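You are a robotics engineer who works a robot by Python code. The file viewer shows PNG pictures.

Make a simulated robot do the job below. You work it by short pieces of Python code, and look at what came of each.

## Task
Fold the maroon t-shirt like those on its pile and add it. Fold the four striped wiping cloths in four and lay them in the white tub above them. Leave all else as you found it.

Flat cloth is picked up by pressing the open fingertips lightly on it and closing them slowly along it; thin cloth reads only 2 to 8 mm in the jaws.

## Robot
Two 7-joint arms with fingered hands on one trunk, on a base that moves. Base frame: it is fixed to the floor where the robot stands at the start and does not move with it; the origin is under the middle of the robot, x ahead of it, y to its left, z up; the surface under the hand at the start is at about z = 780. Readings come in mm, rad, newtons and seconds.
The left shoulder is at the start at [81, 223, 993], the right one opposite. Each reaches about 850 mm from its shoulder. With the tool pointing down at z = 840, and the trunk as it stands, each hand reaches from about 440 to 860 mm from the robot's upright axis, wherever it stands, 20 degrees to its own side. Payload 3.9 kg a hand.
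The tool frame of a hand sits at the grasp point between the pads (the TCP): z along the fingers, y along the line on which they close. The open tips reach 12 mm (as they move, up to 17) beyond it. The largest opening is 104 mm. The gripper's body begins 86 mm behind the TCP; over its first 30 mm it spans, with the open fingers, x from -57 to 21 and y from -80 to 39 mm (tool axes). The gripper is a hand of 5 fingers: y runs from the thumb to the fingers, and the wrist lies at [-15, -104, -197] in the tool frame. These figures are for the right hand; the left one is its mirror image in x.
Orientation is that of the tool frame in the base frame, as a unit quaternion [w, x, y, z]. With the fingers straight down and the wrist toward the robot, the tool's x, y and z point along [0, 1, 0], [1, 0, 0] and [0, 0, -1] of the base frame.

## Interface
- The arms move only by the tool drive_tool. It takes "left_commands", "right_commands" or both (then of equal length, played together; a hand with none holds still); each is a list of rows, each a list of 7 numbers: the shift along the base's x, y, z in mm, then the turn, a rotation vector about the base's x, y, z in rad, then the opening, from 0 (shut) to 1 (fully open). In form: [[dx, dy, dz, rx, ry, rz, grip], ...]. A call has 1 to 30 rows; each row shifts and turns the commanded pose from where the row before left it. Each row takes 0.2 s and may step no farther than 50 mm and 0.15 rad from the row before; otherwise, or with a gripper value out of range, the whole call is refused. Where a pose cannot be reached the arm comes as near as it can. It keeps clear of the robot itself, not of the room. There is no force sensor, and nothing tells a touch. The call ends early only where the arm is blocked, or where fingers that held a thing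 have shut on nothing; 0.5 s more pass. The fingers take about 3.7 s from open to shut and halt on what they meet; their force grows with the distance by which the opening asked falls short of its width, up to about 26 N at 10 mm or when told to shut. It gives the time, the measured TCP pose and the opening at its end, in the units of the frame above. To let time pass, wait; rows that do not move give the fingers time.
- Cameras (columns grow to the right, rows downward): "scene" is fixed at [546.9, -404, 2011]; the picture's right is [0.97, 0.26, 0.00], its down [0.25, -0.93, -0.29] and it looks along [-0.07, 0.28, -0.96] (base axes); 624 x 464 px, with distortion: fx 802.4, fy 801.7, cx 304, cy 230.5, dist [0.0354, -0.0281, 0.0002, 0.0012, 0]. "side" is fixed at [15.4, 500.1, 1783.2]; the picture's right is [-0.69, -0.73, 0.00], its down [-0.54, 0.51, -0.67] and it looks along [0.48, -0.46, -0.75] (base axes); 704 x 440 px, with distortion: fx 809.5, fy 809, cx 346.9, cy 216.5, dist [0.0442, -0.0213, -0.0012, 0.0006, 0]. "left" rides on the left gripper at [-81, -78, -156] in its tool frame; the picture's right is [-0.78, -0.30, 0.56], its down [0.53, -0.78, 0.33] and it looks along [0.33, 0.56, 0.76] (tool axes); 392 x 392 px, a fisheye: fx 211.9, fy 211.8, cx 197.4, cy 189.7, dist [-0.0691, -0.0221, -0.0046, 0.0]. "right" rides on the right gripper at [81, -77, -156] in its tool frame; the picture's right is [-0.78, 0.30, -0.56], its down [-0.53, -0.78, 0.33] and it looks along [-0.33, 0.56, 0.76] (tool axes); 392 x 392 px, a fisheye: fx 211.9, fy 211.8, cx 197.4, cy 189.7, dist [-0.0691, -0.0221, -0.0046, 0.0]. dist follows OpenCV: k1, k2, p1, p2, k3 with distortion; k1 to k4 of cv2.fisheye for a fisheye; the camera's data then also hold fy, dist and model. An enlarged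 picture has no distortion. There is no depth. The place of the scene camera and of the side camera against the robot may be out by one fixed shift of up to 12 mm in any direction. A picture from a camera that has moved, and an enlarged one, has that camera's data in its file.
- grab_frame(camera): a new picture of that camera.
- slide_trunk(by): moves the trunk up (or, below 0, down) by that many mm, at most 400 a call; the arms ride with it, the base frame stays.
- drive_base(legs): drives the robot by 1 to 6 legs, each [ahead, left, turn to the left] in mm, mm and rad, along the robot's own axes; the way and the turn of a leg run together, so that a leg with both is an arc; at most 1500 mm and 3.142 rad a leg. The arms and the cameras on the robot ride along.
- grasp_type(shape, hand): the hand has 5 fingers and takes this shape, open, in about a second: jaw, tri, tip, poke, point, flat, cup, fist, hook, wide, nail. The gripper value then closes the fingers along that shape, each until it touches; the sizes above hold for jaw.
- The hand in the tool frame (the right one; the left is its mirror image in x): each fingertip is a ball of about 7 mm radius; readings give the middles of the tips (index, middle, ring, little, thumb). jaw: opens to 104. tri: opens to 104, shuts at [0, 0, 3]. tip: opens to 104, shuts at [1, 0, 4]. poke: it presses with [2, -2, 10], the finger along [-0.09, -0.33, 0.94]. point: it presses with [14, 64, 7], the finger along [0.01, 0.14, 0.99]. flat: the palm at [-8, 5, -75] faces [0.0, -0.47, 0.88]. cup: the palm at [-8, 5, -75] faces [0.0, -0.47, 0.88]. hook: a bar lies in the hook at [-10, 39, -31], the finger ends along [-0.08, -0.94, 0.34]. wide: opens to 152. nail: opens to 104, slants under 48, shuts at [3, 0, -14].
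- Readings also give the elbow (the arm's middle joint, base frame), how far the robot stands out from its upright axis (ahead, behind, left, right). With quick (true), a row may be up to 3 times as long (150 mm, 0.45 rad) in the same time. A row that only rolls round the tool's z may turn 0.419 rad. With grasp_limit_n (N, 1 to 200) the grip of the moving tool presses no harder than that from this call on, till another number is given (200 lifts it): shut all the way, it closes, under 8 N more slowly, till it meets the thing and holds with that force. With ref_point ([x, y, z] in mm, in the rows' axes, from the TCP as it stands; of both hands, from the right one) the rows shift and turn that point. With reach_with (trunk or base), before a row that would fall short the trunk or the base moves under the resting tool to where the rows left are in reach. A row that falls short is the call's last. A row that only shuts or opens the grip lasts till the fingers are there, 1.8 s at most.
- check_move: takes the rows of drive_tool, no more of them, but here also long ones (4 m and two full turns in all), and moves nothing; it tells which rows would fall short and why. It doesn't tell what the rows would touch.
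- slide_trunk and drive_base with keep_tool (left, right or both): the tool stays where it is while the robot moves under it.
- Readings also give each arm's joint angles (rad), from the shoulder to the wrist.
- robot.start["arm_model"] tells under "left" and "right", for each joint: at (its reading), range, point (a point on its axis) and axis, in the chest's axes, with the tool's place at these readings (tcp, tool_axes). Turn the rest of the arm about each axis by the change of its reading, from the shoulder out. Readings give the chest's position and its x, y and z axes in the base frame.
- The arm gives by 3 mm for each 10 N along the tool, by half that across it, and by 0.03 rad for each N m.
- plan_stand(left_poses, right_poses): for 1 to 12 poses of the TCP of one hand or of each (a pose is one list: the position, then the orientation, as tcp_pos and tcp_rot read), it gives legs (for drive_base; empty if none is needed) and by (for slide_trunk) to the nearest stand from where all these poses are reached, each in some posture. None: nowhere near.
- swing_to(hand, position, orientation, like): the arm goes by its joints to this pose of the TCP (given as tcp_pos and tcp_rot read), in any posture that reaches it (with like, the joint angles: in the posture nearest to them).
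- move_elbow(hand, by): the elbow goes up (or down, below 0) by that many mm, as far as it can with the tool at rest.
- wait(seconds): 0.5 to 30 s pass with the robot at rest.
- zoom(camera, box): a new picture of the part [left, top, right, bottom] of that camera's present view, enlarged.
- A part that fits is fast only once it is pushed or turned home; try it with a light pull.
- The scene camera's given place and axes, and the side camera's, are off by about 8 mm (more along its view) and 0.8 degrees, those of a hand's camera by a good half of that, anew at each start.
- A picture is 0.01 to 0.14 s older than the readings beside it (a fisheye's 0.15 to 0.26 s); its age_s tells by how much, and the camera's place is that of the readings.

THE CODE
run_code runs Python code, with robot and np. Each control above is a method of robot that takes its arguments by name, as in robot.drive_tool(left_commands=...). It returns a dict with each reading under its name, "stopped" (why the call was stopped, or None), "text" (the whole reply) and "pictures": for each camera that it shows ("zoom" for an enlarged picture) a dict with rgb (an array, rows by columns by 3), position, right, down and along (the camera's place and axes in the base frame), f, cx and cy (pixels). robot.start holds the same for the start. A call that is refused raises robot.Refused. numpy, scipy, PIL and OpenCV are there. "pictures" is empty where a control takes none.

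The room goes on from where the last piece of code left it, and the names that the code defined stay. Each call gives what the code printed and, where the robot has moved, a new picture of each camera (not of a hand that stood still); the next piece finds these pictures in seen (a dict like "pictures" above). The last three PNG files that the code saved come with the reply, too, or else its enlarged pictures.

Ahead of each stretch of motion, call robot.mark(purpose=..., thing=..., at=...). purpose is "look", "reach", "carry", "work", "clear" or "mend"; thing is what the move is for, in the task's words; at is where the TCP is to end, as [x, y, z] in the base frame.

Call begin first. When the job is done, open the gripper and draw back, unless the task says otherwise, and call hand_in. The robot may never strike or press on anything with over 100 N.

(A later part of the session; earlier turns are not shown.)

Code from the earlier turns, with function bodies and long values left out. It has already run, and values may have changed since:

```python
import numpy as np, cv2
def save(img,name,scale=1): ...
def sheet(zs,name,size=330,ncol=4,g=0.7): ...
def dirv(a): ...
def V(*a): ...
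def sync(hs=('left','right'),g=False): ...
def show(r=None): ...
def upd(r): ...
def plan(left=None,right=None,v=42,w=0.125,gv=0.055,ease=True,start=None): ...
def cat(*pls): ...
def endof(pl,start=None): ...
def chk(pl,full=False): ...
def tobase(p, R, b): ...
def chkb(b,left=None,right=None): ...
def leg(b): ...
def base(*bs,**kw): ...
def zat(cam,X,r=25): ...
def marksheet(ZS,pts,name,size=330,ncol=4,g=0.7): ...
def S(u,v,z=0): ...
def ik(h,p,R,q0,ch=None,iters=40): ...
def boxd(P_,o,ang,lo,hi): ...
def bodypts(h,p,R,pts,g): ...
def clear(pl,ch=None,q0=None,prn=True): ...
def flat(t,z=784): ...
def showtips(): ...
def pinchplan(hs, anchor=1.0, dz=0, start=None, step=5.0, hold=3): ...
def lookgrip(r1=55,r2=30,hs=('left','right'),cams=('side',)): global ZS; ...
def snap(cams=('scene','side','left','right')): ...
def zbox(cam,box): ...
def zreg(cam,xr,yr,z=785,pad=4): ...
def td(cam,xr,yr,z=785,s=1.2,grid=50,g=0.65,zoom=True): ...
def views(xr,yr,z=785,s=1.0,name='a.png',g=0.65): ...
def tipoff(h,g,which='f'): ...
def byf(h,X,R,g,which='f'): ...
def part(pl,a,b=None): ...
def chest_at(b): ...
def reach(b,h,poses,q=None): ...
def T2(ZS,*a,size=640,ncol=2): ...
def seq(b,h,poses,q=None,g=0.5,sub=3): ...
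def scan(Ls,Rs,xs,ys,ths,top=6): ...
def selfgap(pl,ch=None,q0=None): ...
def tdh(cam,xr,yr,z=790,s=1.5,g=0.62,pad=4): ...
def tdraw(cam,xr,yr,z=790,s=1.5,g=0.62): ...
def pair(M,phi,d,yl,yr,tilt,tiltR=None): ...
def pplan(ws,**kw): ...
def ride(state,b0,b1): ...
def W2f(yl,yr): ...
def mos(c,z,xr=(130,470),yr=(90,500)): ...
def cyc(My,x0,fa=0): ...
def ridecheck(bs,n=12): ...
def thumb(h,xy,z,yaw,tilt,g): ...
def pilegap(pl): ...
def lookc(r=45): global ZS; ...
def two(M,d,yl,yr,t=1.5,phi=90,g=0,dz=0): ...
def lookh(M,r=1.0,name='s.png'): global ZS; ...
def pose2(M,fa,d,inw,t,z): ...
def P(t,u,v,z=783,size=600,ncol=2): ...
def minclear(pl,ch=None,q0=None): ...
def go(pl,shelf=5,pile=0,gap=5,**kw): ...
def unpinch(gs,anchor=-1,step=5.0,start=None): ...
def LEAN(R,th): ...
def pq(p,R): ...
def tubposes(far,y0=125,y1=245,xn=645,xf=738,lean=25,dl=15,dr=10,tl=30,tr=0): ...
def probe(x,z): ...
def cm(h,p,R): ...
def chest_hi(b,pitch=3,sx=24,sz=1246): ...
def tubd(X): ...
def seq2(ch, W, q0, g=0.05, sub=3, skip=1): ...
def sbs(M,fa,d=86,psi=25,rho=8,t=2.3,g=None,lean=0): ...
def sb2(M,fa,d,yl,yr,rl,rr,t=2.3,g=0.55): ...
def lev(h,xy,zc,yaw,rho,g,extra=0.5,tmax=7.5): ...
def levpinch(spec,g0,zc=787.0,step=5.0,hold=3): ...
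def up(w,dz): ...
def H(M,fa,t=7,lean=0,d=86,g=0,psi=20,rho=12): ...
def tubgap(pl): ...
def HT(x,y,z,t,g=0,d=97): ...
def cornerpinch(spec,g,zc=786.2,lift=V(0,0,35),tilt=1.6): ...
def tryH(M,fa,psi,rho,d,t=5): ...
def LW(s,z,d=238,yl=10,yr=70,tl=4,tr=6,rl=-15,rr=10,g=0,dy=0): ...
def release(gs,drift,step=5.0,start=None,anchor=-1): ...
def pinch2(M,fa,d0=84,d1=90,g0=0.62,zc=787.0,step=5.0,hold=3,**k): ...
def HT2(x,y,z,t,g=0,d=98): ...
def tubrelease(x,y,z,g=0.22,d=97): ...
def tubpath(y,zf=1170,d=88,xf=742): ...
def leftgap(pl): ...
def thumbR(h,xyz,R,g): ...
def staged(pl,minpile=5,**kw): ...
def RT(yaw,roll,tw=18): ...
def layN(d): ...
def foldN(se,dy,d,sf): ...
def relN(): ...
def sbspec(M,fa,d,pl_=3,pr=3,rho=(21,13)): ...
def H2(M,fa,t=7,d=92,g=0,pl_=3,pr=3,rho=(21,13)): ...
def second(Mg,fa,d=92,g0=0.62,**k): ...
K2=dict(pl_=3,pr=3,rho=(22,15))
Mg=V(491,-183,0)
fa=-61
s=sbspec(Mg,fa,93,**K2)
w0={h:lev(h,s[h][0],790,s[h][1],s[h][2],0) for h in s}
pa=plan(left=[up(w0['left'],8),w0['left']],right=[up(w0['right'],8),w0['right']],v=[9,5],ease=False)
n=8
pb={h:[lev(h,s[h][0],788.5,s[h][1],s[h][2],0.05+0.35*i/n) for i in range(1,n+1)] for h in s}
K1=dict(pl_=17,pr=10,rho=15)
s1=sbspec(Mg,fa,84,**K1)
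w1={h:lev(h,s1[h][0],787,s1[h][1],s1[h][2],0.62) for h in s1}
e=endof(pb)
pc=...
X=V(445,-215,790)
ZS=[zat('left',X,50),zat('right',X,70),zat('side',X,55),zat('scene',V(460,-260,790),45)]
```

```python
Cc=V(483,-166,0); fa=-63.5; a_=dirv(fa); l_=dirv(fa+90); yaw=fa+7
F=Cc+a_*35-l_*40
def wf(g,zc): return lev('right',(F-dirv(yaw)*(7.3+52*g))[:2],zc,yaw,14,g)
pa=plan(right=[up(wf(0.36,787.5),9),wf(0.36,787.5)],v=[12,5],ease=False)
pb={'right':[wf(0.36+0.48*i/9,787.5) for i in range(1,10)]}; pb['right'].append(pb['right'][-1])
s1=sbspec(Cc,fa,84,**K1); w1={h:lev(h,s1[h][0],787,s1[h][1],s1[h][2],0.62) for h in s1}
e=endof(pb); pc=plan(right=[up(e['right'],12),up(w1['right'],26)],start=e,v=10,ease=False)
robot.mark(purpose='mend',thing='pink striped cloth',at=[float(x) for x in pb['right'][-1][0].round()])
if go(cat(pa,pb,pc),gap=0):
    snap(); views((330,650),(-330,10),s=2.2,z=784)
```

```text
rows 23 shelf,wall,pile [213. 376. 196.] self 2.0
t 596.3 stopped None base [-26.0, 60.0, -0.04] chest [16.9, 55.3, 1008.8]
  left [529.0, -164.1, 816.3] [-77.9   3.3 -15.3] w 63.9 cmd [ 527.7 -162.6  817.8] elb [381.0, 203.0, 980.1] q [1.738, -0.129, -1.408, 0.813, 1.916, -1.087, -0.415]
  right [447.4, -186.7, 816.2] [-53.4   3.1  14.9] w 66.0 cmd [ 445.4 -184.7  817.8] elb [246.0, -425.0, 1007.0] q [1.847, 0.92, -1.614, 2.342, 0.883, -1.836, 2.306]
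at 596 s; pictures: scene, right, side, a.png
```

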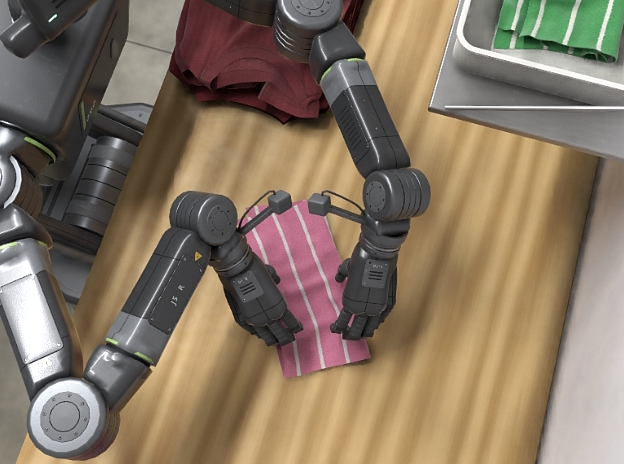

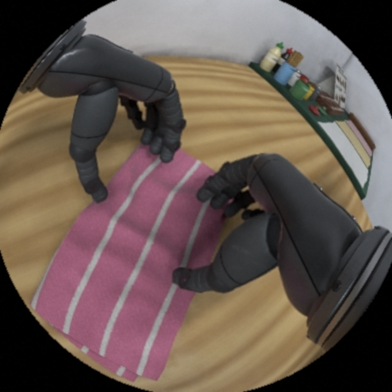

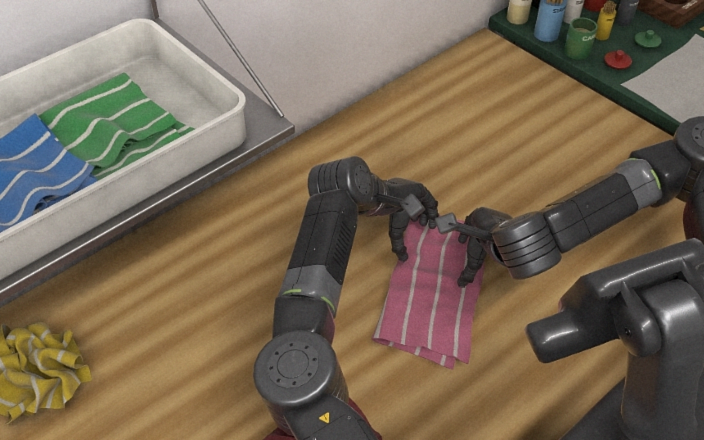

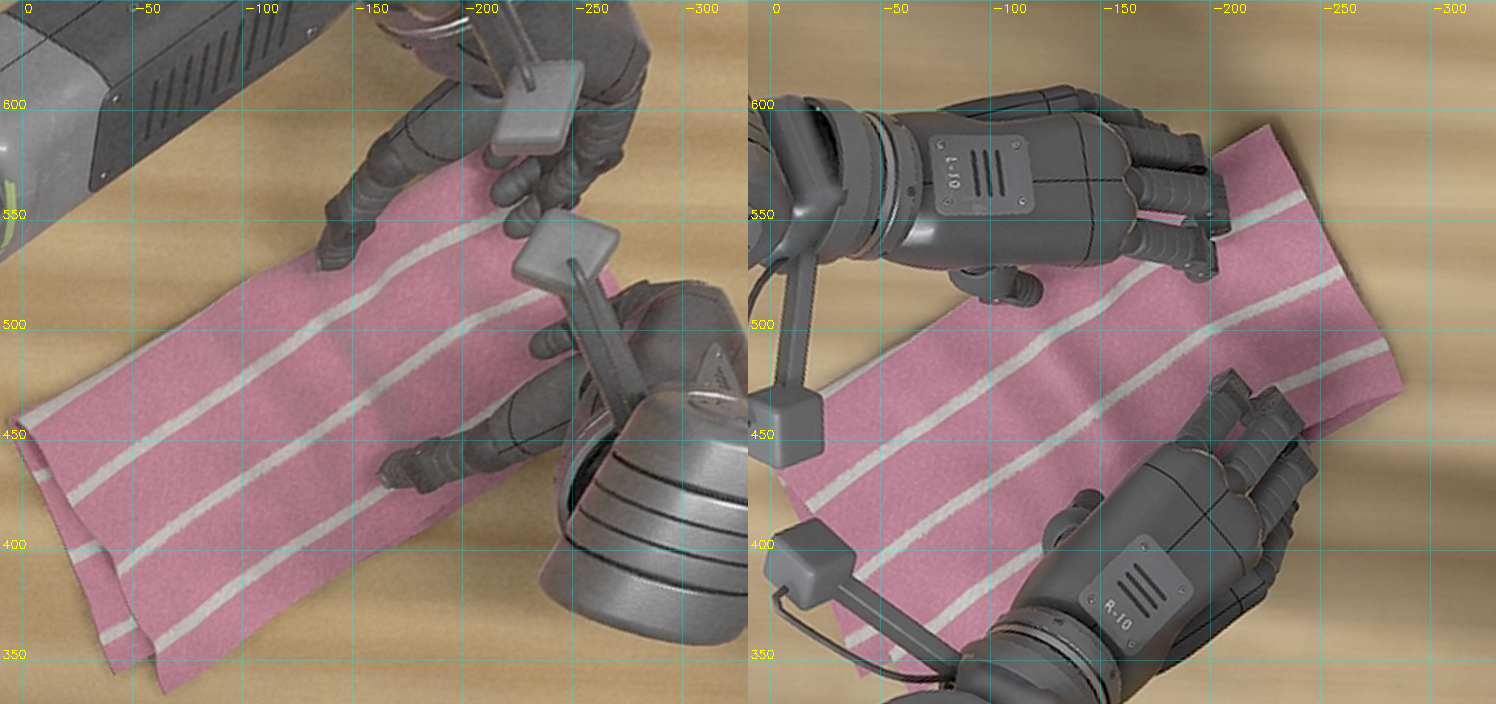

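```python
K1=dict(pl_=17,pr=10,rho=15)
def second1(Mg,fa,d0=84,d1=88,g0=0.64,zc=787.0,first=False,**k):
    s=sbspec(Mg,fa,d0,**k); w0={h:lev(h,s[h][0],zc,s[h][1],s[h][2],g0) for h in s}
    pre=lambda h,sg:[(w0[h][0]+dirv(fa+90)*5*sg+V(0,0,40 if first else 22),w0[h][1],g0),up(w0[h],10),w0[h]]
    pa=plan(left=pre('left',1),right=pre('right',-1),v=[35 if first else 20,16,6],w=0.14)
    pb=pinch2(Mg,fa,d0=d0,d1=d1,g0=g0,zc=zc,**k)
    pc=pplan([H2((Mg[0]+2,Mg[1]-3,832),fa+1,d=d1,**k)],start=endof(pb),v=14,ease=False)
    return cat(pa,pb,pc)
full=second1(V(471,-144.5,0),-60.5,**K1)
robot.mark(purpose='work',thing='pink striped cloth',at=[471,-144,791])
if go(full,gap=2):
    snap(); lookc(r=75)
```

```text
rows 26 shelf,wall,pile [ 57. 242.  39.] self 8.0
t 602.4 stopped None base [-26.0, 60.0, -0.04] chest [16.5, 55.8, 1009.6]
  left [511.2, -126.4, 830.7] [-76.8   7.3 -15.2] w 10.5 cmd [ 510.9 -125.2  832. ] elb [390.0, 274.0, 979.0] q [1.733, 0.089, -1.428, 1.159, 1.904, -0.976, -0.288]
  right [437.3, -171.3, 830.0] [-49.6   7.   15.1] w 8.4 cmd [ 435.1 -169.8  832. ] elb [257.0, -415.0, 1014.0] q [1.873, 0.874, -1.625, 2.407, 0.852, -1.894, 2.313]
at 602 s; pictures: scene, right, left, side, s.png
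```

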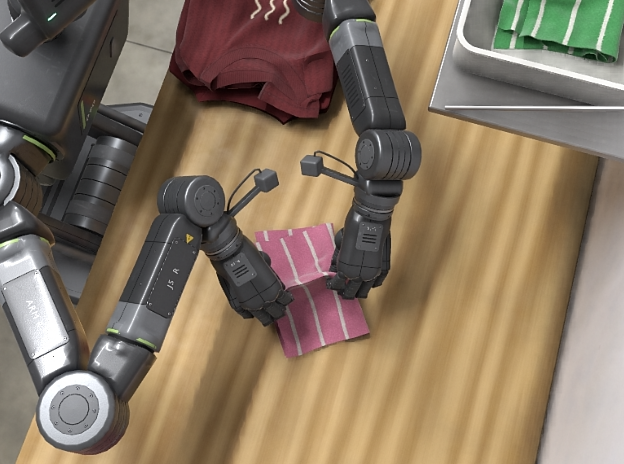

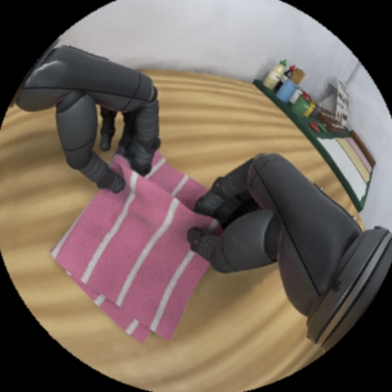

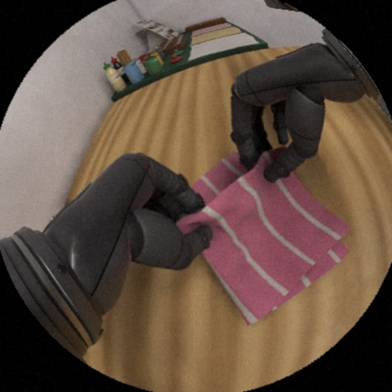

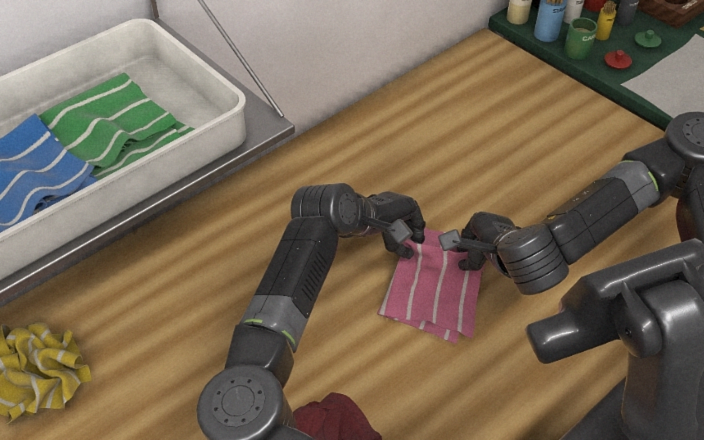

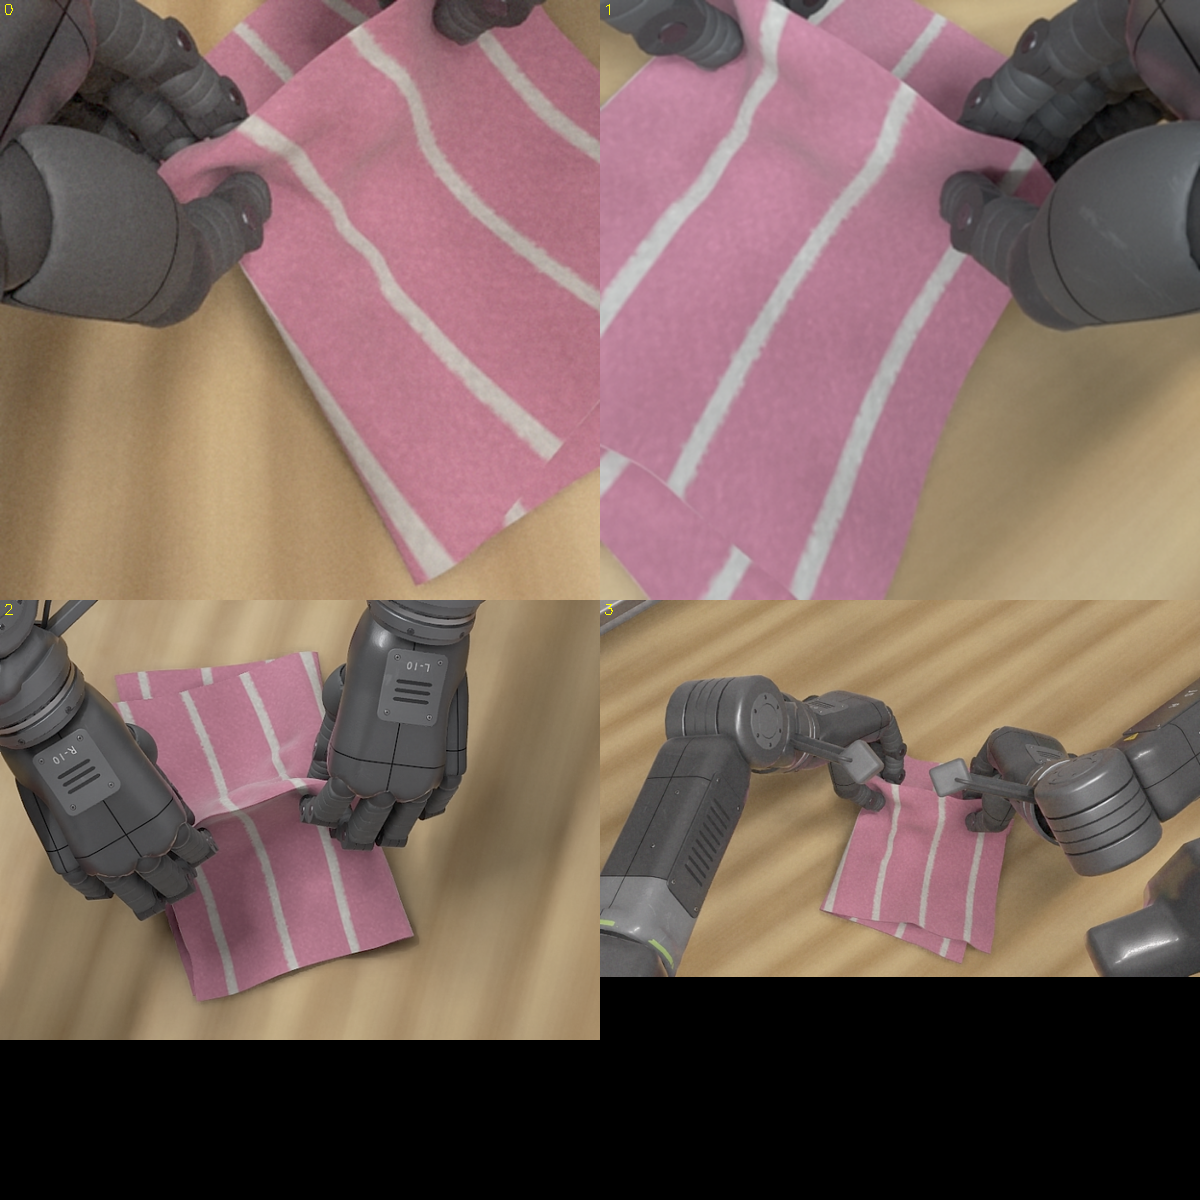

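```python
show()
```

```text
t 602.4 stopped None base [-26.0, 60.0, -0.04] chest [16.5, 55.8, 1009.6]
  left [511.2, -126.4, 830.7] [-76.8   7.3 -15.2] w 10.5 cmd [ 510.9 -125.2  832. ] elb [390.0, 274.0, 979.0] q [1.733, 0.089, -1.428, 1.159, 1.904, -0.976, -0.288]
  right [437.3, -171.3, 830.0] [-49.6   7.   15.1] w 8.4 cmd [ 435.1 -169.8  832. ] elb [257.0, -415.0, 1014.0] q [1.873, 0.874, -1.625, 2.407, 0.852, -1.894, 2.313]
at 602 s; pictures: none, as the robot has not moved
```

```python
robot.mark(purpose='work',thing='pink striped wiping cloth',at=[440,25,1040])
ws=[H2((478,-170,885),-50,d=87,**K1),H2((465,-160,952),-33,d=87,**K1),H2((446,-80,1005),-14,d=87,**K1),H2((440,25,1040),-2,d=87,**K1)]
pl=pplan(ws,v=28,w=0.09)
go(pl,shelf=12)
```

```text
rows 15 shelf,wall,pile [ 23. 266.  76.] self 14.0
t 606.2 stopped None base [-26.0, 60.0, -0.04] chest [15.7, 57.0, 1009.9]
  left [442.0, 67.7, 1038.5] [-19.    7.  -15.2] w 10.5 cmd [ 441.5   68.5 1040. ] elb [283.0, 464.0, 1157.0] q [2.442, 0.698, -1.564, 2.035, 1.59, -1.161, 1.258]
  right [440.2, -18.8, 1039.1] [ 8.4  6.8 15. ] w 6.2 cmd [ 438.5  -18.5 1040. ] elb [268.0, -381.0, 1109.0] q [2.218, 0.728, -1.279, 2.068, 1.471, -1.415, 1.306]
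at 606 s; pictures: scene, right, left, side
```

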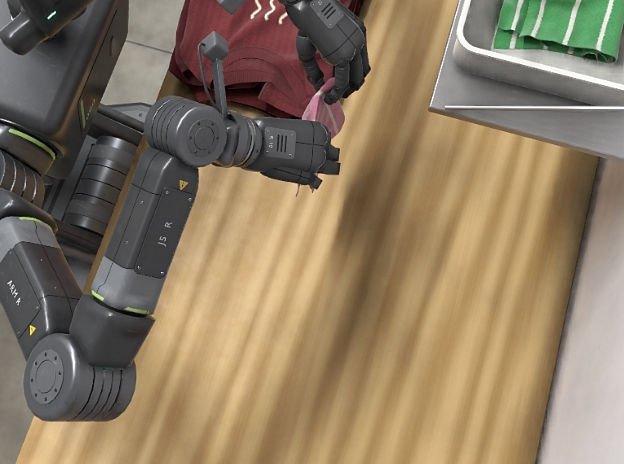

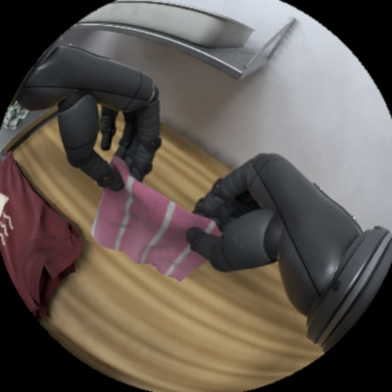

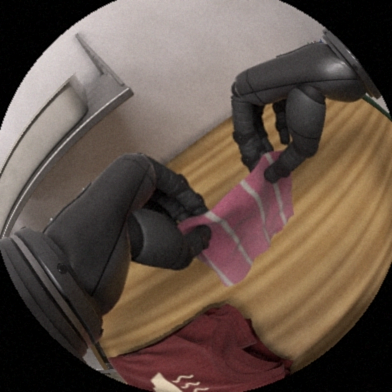

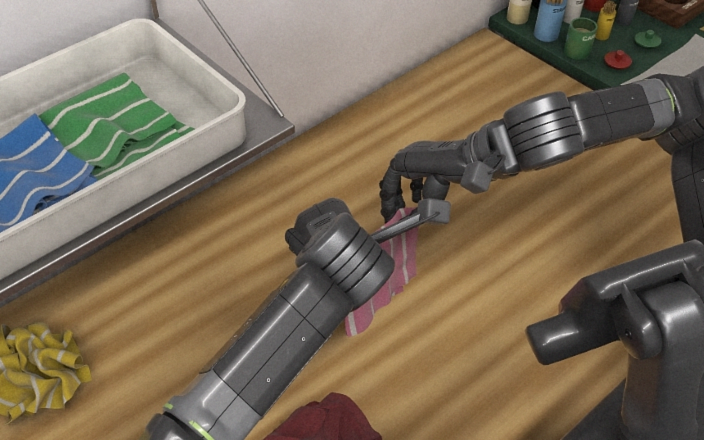

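```python
X=V(440,25,975)
ZS=[zat('left',X,62),zat('right',X,66),zat('side',X,75),zat('scene',X,60)]
sheet(ZS,'a.png',size=640,ncol=2)
```

```text
at 606 s; pictures: a.png
```

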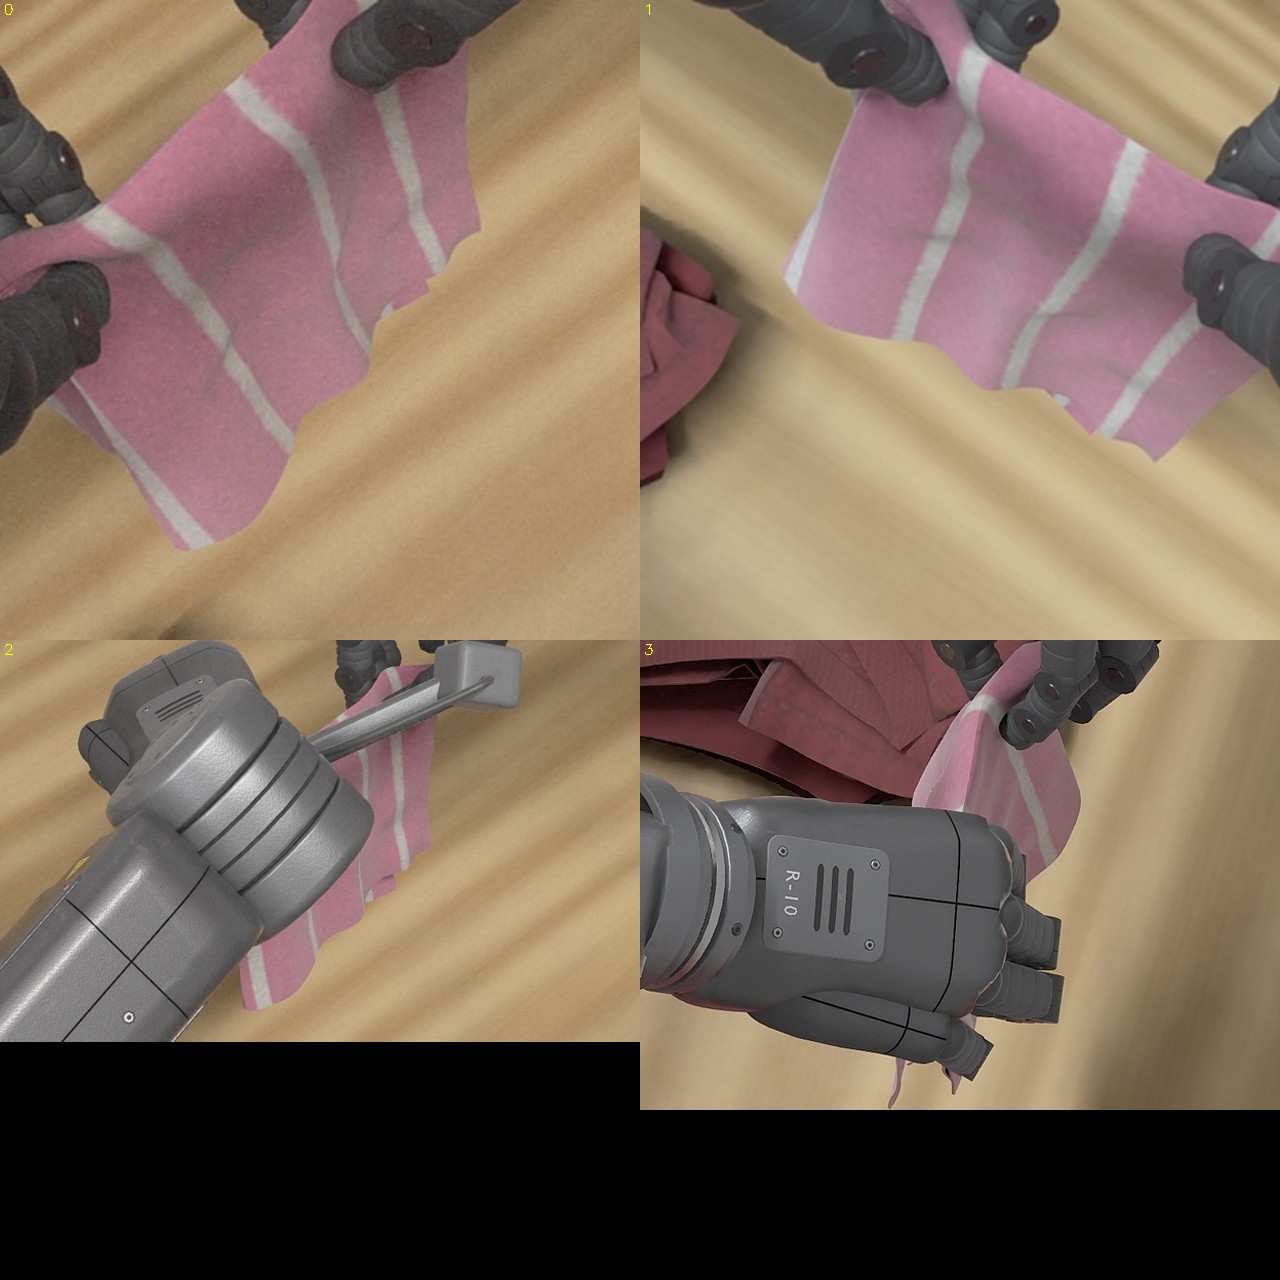

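```python
print(T2(ZS,(0,185,548),(1,797,297),(2,246,1009)))
print(T2(ZS,(0,481,230),(1,1157,461),(2,432,848)))
print(T2(ZS,(0,293,452),(1,903,340),(2,317,956)))
print(T2(ZS,(0,368,360),(1,1010,388)))
print(T2(ZS,(0,445,270),(1,1103,436),(2,406,870)))
views((560,860),(60,480),z=1150,s=1.6,name='b.png')
```

```text
(array([417.9,  90.4, 919. ]), [2.6, 6.4, 5.6])
(array([430.1, -48.4, 913.5]), [1.0, 1.0, 1.1])
(array([415.9,  48.9, 928.2]), [1.6, 1.0, 1.7])
(array([426.3,   9.7, 906.2]), [0.5, 0.5])
(array([427.1, -26.9, 917.8]), [0.6, 1.2, 1.7])
at 606 s; pictures: b.png
```

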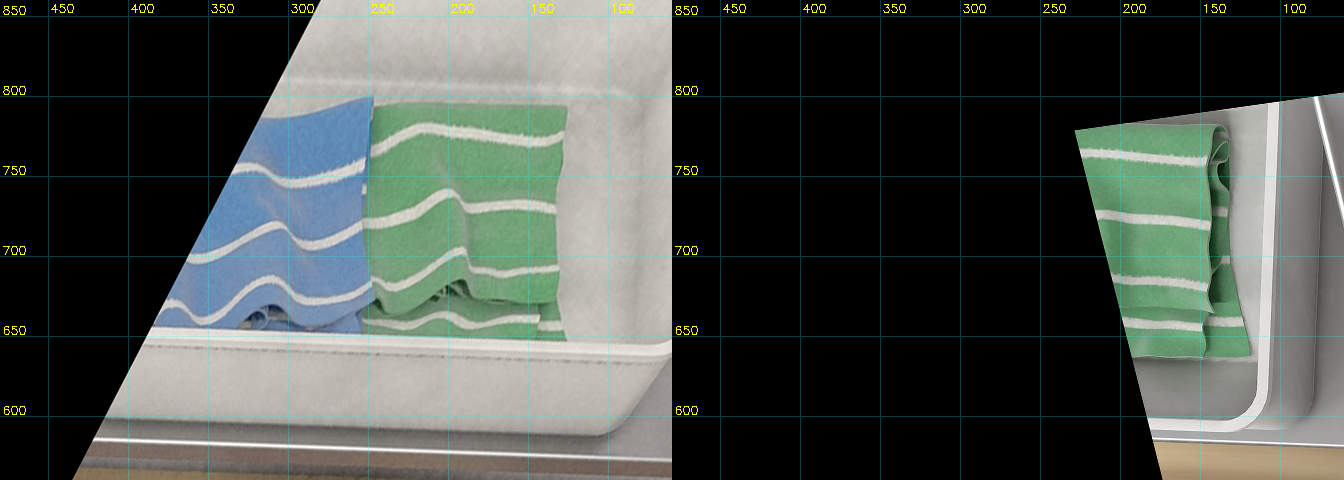

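```python
robot.mark(purpose='carry',thing='pink striped wiping cloth',at=[742,203,1185])
r=upd(robot.slide_trunk(by=250)); sync(); show()
```

```text
t 610.1 stopped None base [-26.0, 60.0, -0.04] chest [-52.2, 60.1, 1268.2]
  left [442.0, 68.4, 1288.2] [-18.7   7.5 -15. ] w 10.5 cmd [ 442.    68.4 1288.2] elb [283.0, 431.0, 1315.0] q [1.703, 0.572, -1.094, 1.861, 1.297, -1.449, 1.066]
  right [440.4, -18.2, 1288.0] [ 8.5  7.2 14.7] w 6.2 cmd [ 440.4  -18.2 1288. ] elb [250.0, -342.0, 1293.0] q [1.618, 0.581, -0.97, 1.894, 1.22, -1.581, 1.094]
at 610 s; pictures: scene, right, left, side
```

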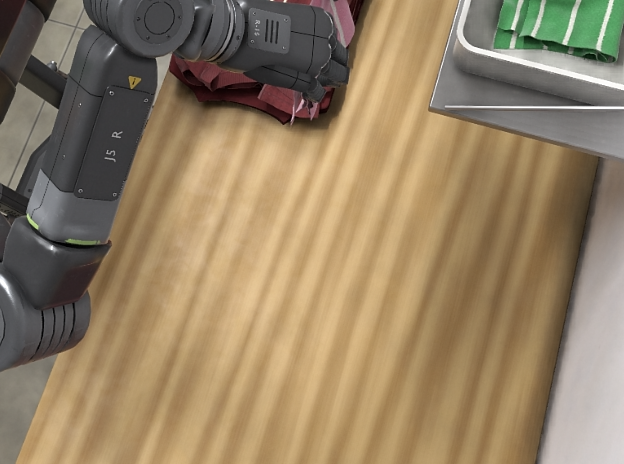

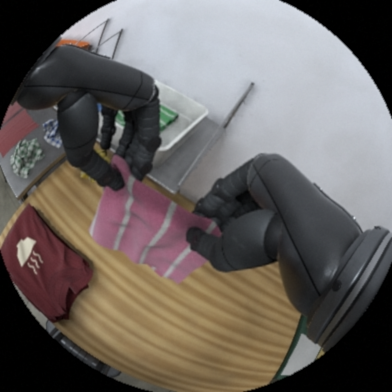

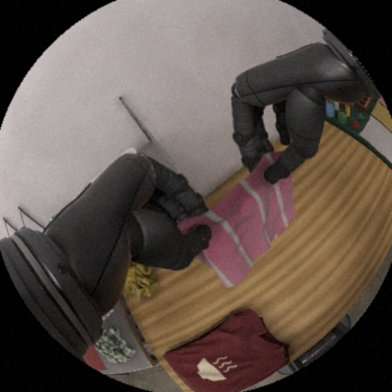

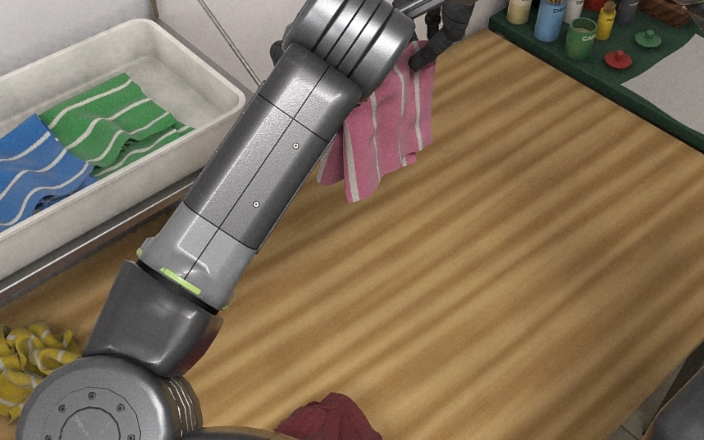

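```python
ridecheck([(68,188,-0.02)])
base((68,188,-0.02))
```

```text
shelf clearance [79. 78.] {'left': (array([ 536.,  206., 1288.]), array([-17.5,   7.5, -15. ])), 'right': (array([ 536.,  119., 1288.]), array([ 9.6,  7.2, 14.7]))}
t 613.0 stopped None base [70.9, 188.8, -0.027] chest [43.1, 187.5, 1268.2]
  left [537.4, 205.8, 1288.8] [-17.8   7.3 -15.1] w 10.5 cmd [ 537.4  205.8 1288.8] elb [371.0, 565.0, 1315.0] q [1.703, 0.571, -1.093, 1.852, 1.304, -1.449, 1.059]
  right [537.2, 119.2, 1289.1] [ 9.5  7.  15. ] w 6.2 cmd [ 537.2  119.2 1289.1] elb [354.0, -209.0, 1294.0] q [1.62, 0.579, -0.969, 1.888, 1.223, -1.583, 1.096]
at 613 s; pictures: scene, right, left, side
```

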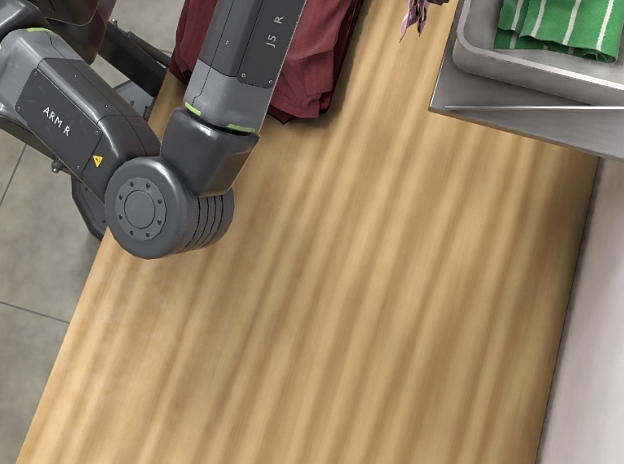

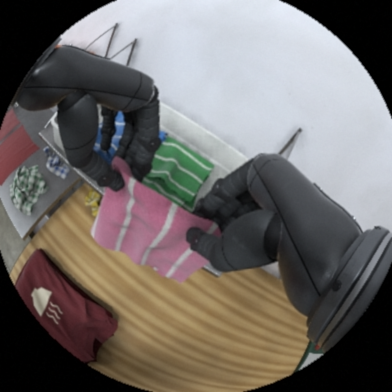

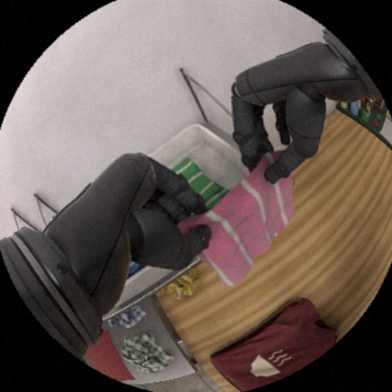

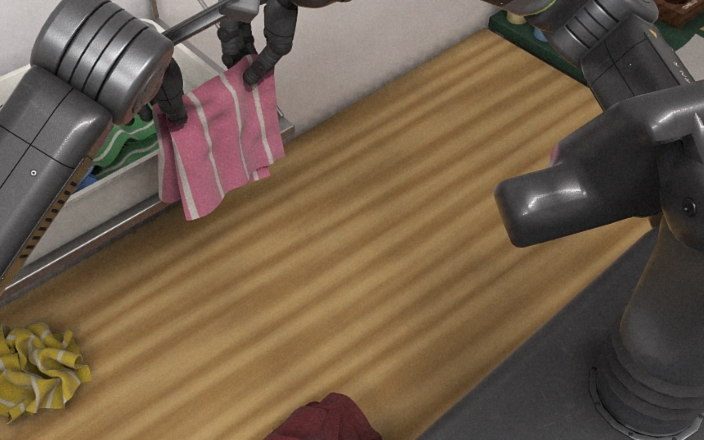

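```python
ws=tubpath(202,1183,d=87,xf=745)
ws[0]=HT2(567,194,1292,6,d=87)
pl=pplan(ws,v=[22,24,22,18,12])
print(len(pl['left']),tubgap(pl),leftgap(pl),chk(pl)[:200],selfgap(pl).min())
```

```text
16 [(20, 15), (22, 15)] 99.0 every row is in reach
left fingertips at the last pose, as now bent (base frame): [[757.0, 234.0, 1180.0], [762.0, 250.0, 1177.0], [770.0, 265.0, 1177.0], [769.0, 285.0, 1184.0], [744.0, 245.0, 1183.0 -1.0
at 615 s; pictures: scene, side
```

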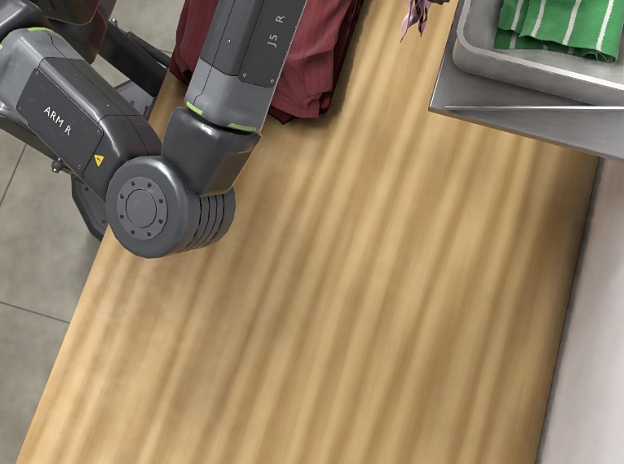

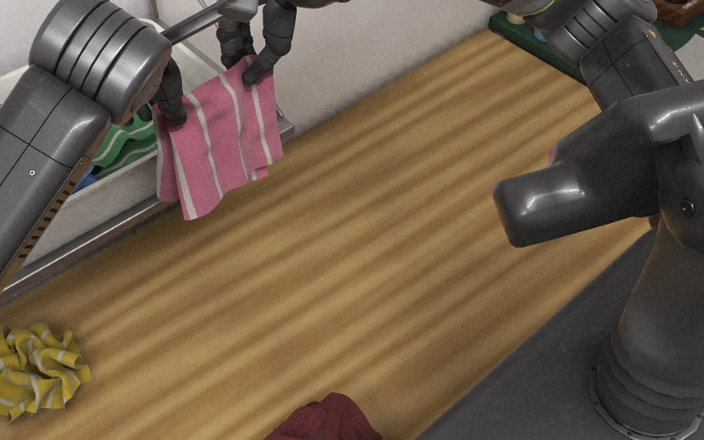

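```python
go(pl,shelf=-200,gap=-2)
```

```text
rows 16 shelf,wall,pile [ 28.  83. 367.] self -1.0
t 618.5 stopped None base [70.8, 188.7, -0.027] chest [44.6, 187.6, 1269.3]
  left [747.0, 245.5, 1182.2] [-17.3   0.8 -13.8] w 10.2 cmd [ 746.5  245.5 1183. ] elb [407.0, 477.0, 1279.0] q [1.576, 0.286, -1.148, 0.883, 1.314, -1.197, 0.353]
  right [743.5, 159.7, 1182.2] [ 7.8  0.9 14. ] w 6.2 cmd [ 743.5  158.5 1183. ] elb [401.0, -75.0, 1275.0] q [1.559, 0.148, -1.103, 0.88, 1.108, -1.227, 0.592]
at 619 s; pictures: scene, right, left, side
```

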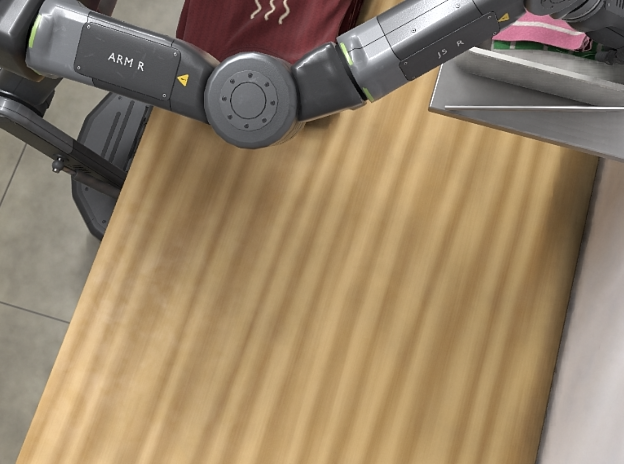

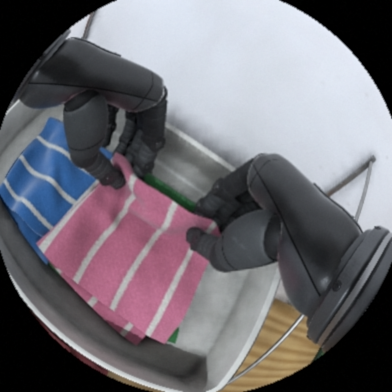

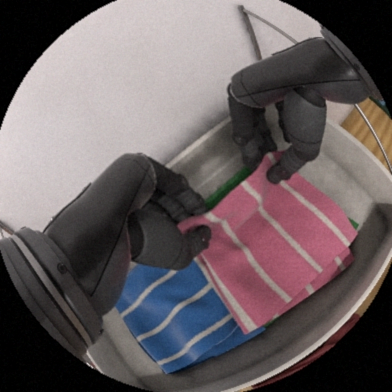

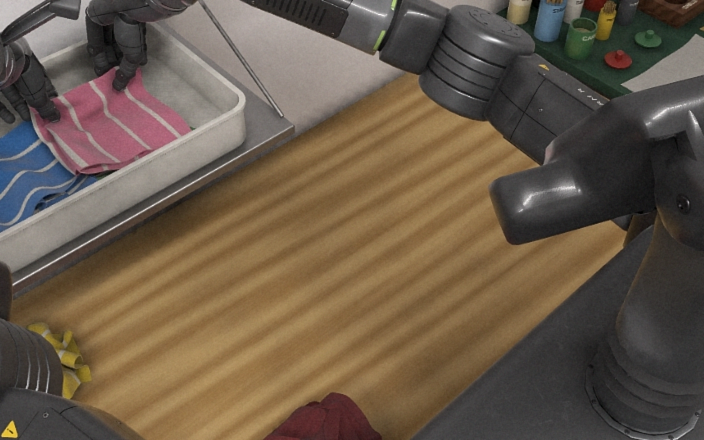

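```python
X=V(690,202,1165)
ZS=[zat('left',X,95),zat('right',X,95),zat('side',X,100),zat('scene',V(700,150,1165),70)]
sheet(ZS,'a.png',size=640,ncol=2)
```

```text
at 619 s; pictures: a.png
```

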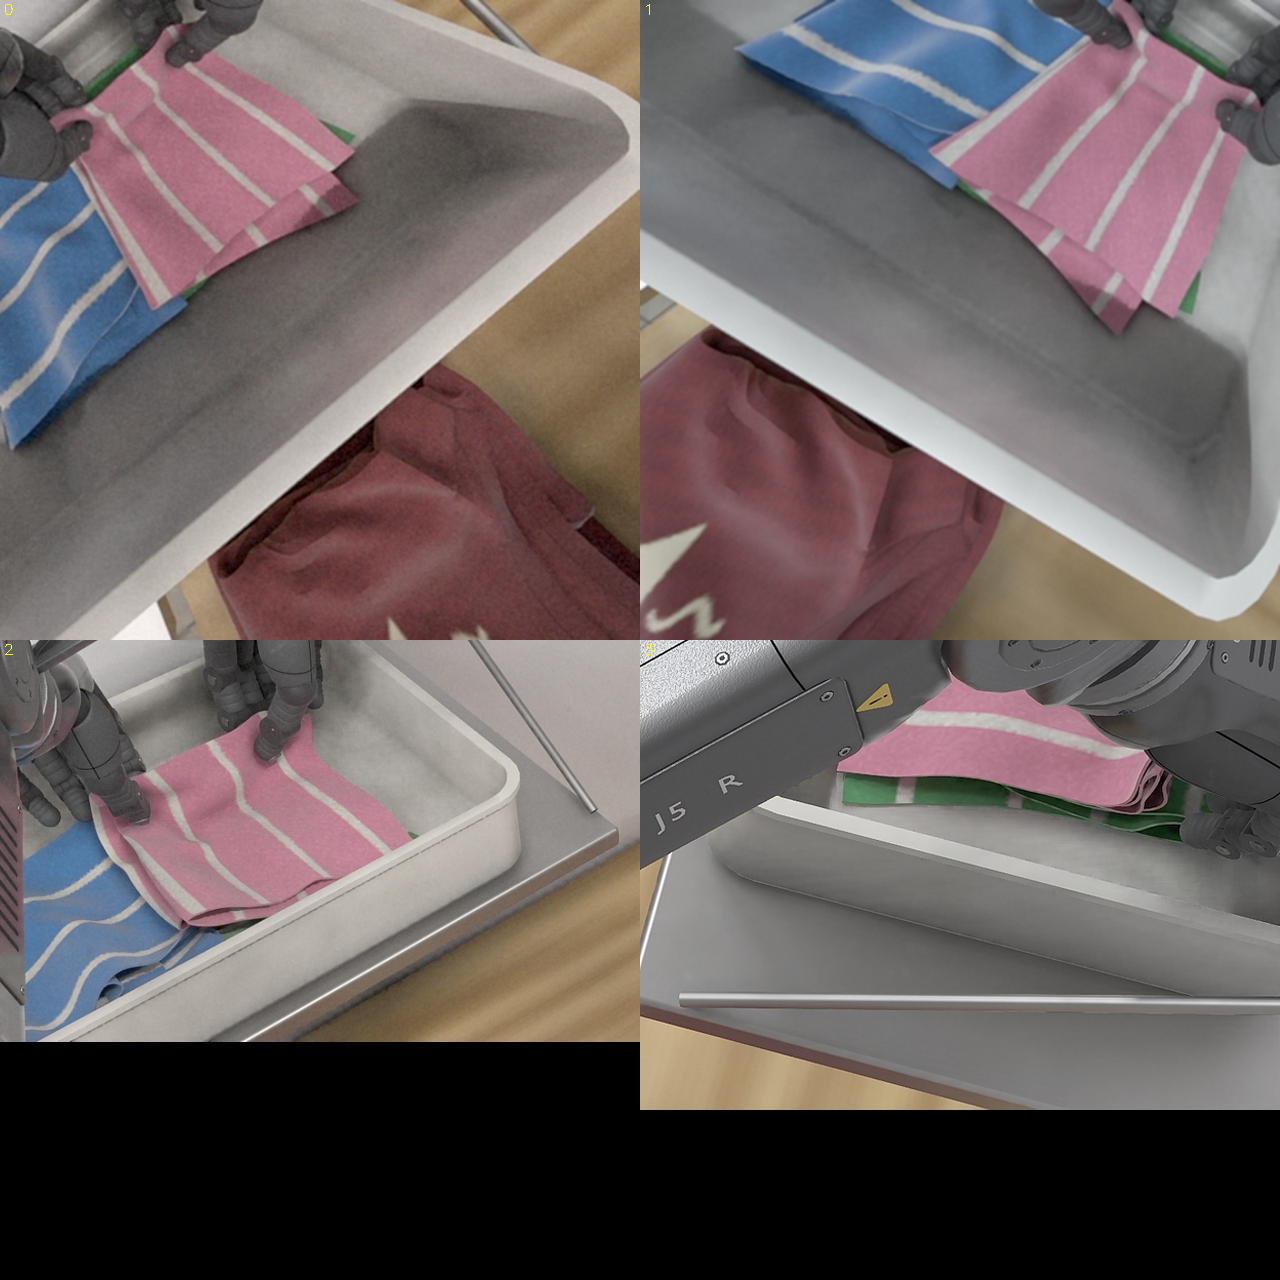

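```python
print(T2(ZS,(0,357,203),(1,1118,333)))
print(T2(ZS,(0,355,150),(1,1174,318),(3,835,772)))
print(T2(ZS,(0,152,308),(1,929,151)))
pr_=tubrelease(745,202,1183,d=88)
e=endof(pr_)
p3=pplan([H2((700,200,1285),-2,t=5,d=130,g=0.22,pl_=15,pr=12,rho=14)],start=e,v=25)
plr=cat(pr_,p3)
print(len(plr['left']),tubgap(plr),selfgap(plr).min(),chk(plr)[:60])
```

```text
(array([ 616.3,  152.1, 1143.1]), [0.5, 0.5])
(array([ 633.6,  129.5, 1149.9]), [1.0, 1.1, 0.2])
(array([ 646.2,  270.1, 1189.5]), [0.4, 0.4])
14 [(9, 4), (10, 4)] 0.0 every row is in reach
left fingertips at the last pose, as n
at 619 s; pictures: scene, side
```

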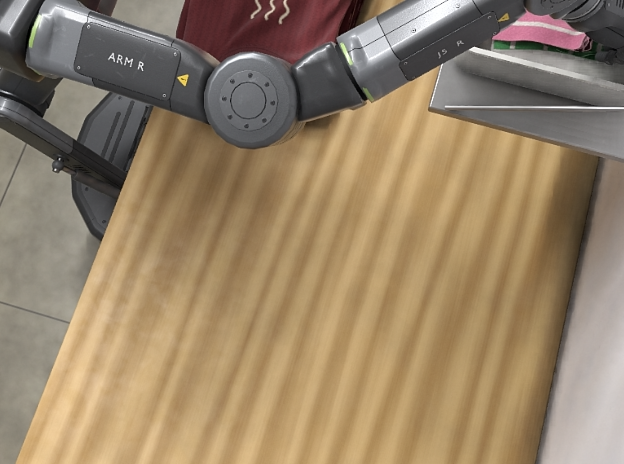

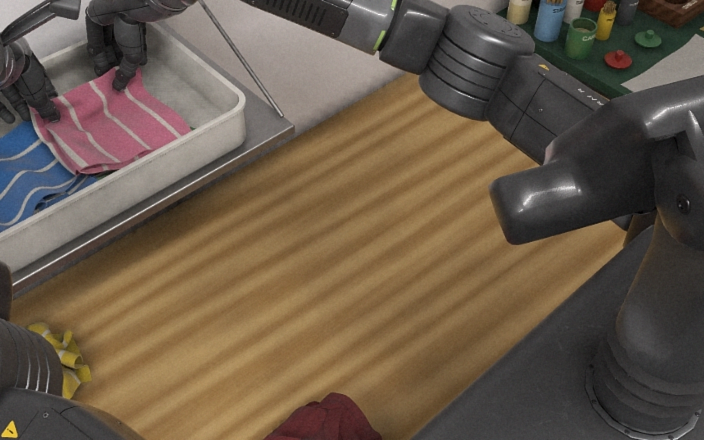

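```python
robot.mark(purpose='clear',thing='pink striped wiping cloth',at=[700,200,1285])
go(plr,shelf=-200,gap=-1)
```

```text
rows 14 shelf,wall,pile [ 28.  60. 366.] self 0.0
t 622.5 stopped None base [70.8, 188.7, -0.027] chest [44.1, 187.5, 1267.4]
  left [702.3, 264.3, 1284.8] [-16.7   4.8 -14. ] w 23.2 cmd [ 702.3  265.  1285. ] elb [391.0, 519.0, 1319.0] q [1.71, 0.421, -1.119, 1.124, 1.351, -1.323, 0.492]
  right [697.9, 135.1, 1284.3] [ 9.8  5.1 14.2] w 22.9 cmd [ 697.7  135.  1285. ] elb [389.0, -121.0, 1311.0] q [1.677, 0.29, -1.051, 1.129, 1.175, -1.374, 0.656]
at 623 s; pictures: scene, right, left, side
```

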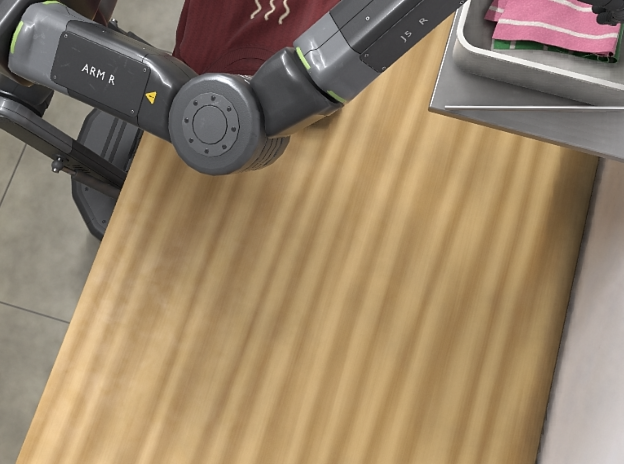

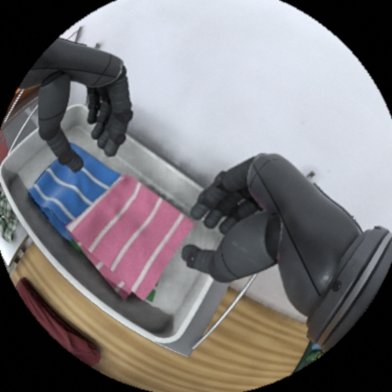

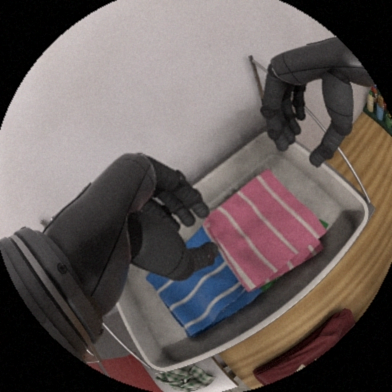

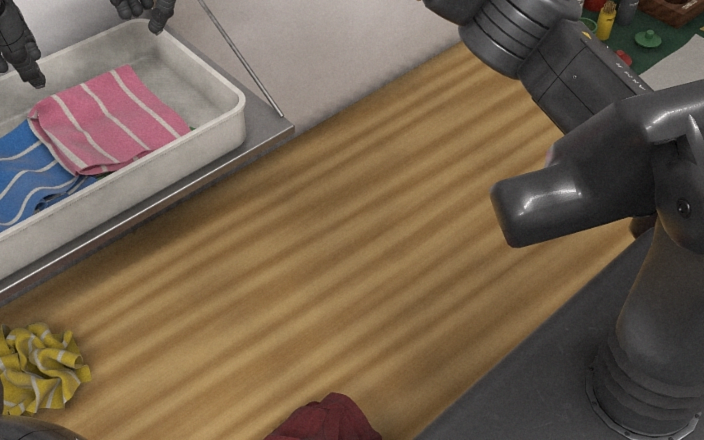

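```python
X=V(700,215,1165)
ZS=[zat('left',X,75),zat('right',X,75),zat('side',X,100),zat('scene',V(700,150,1165),70)]
sheet(ZS,'a.png',size=640,ncol=2)
Y=V(750,395,800)
ZY=[zat('side',Y,70)]
sheet(ZY,'b.png',size=800,ncol=1)
```

```text
at 623 s; pictures: a.png, b.png
```

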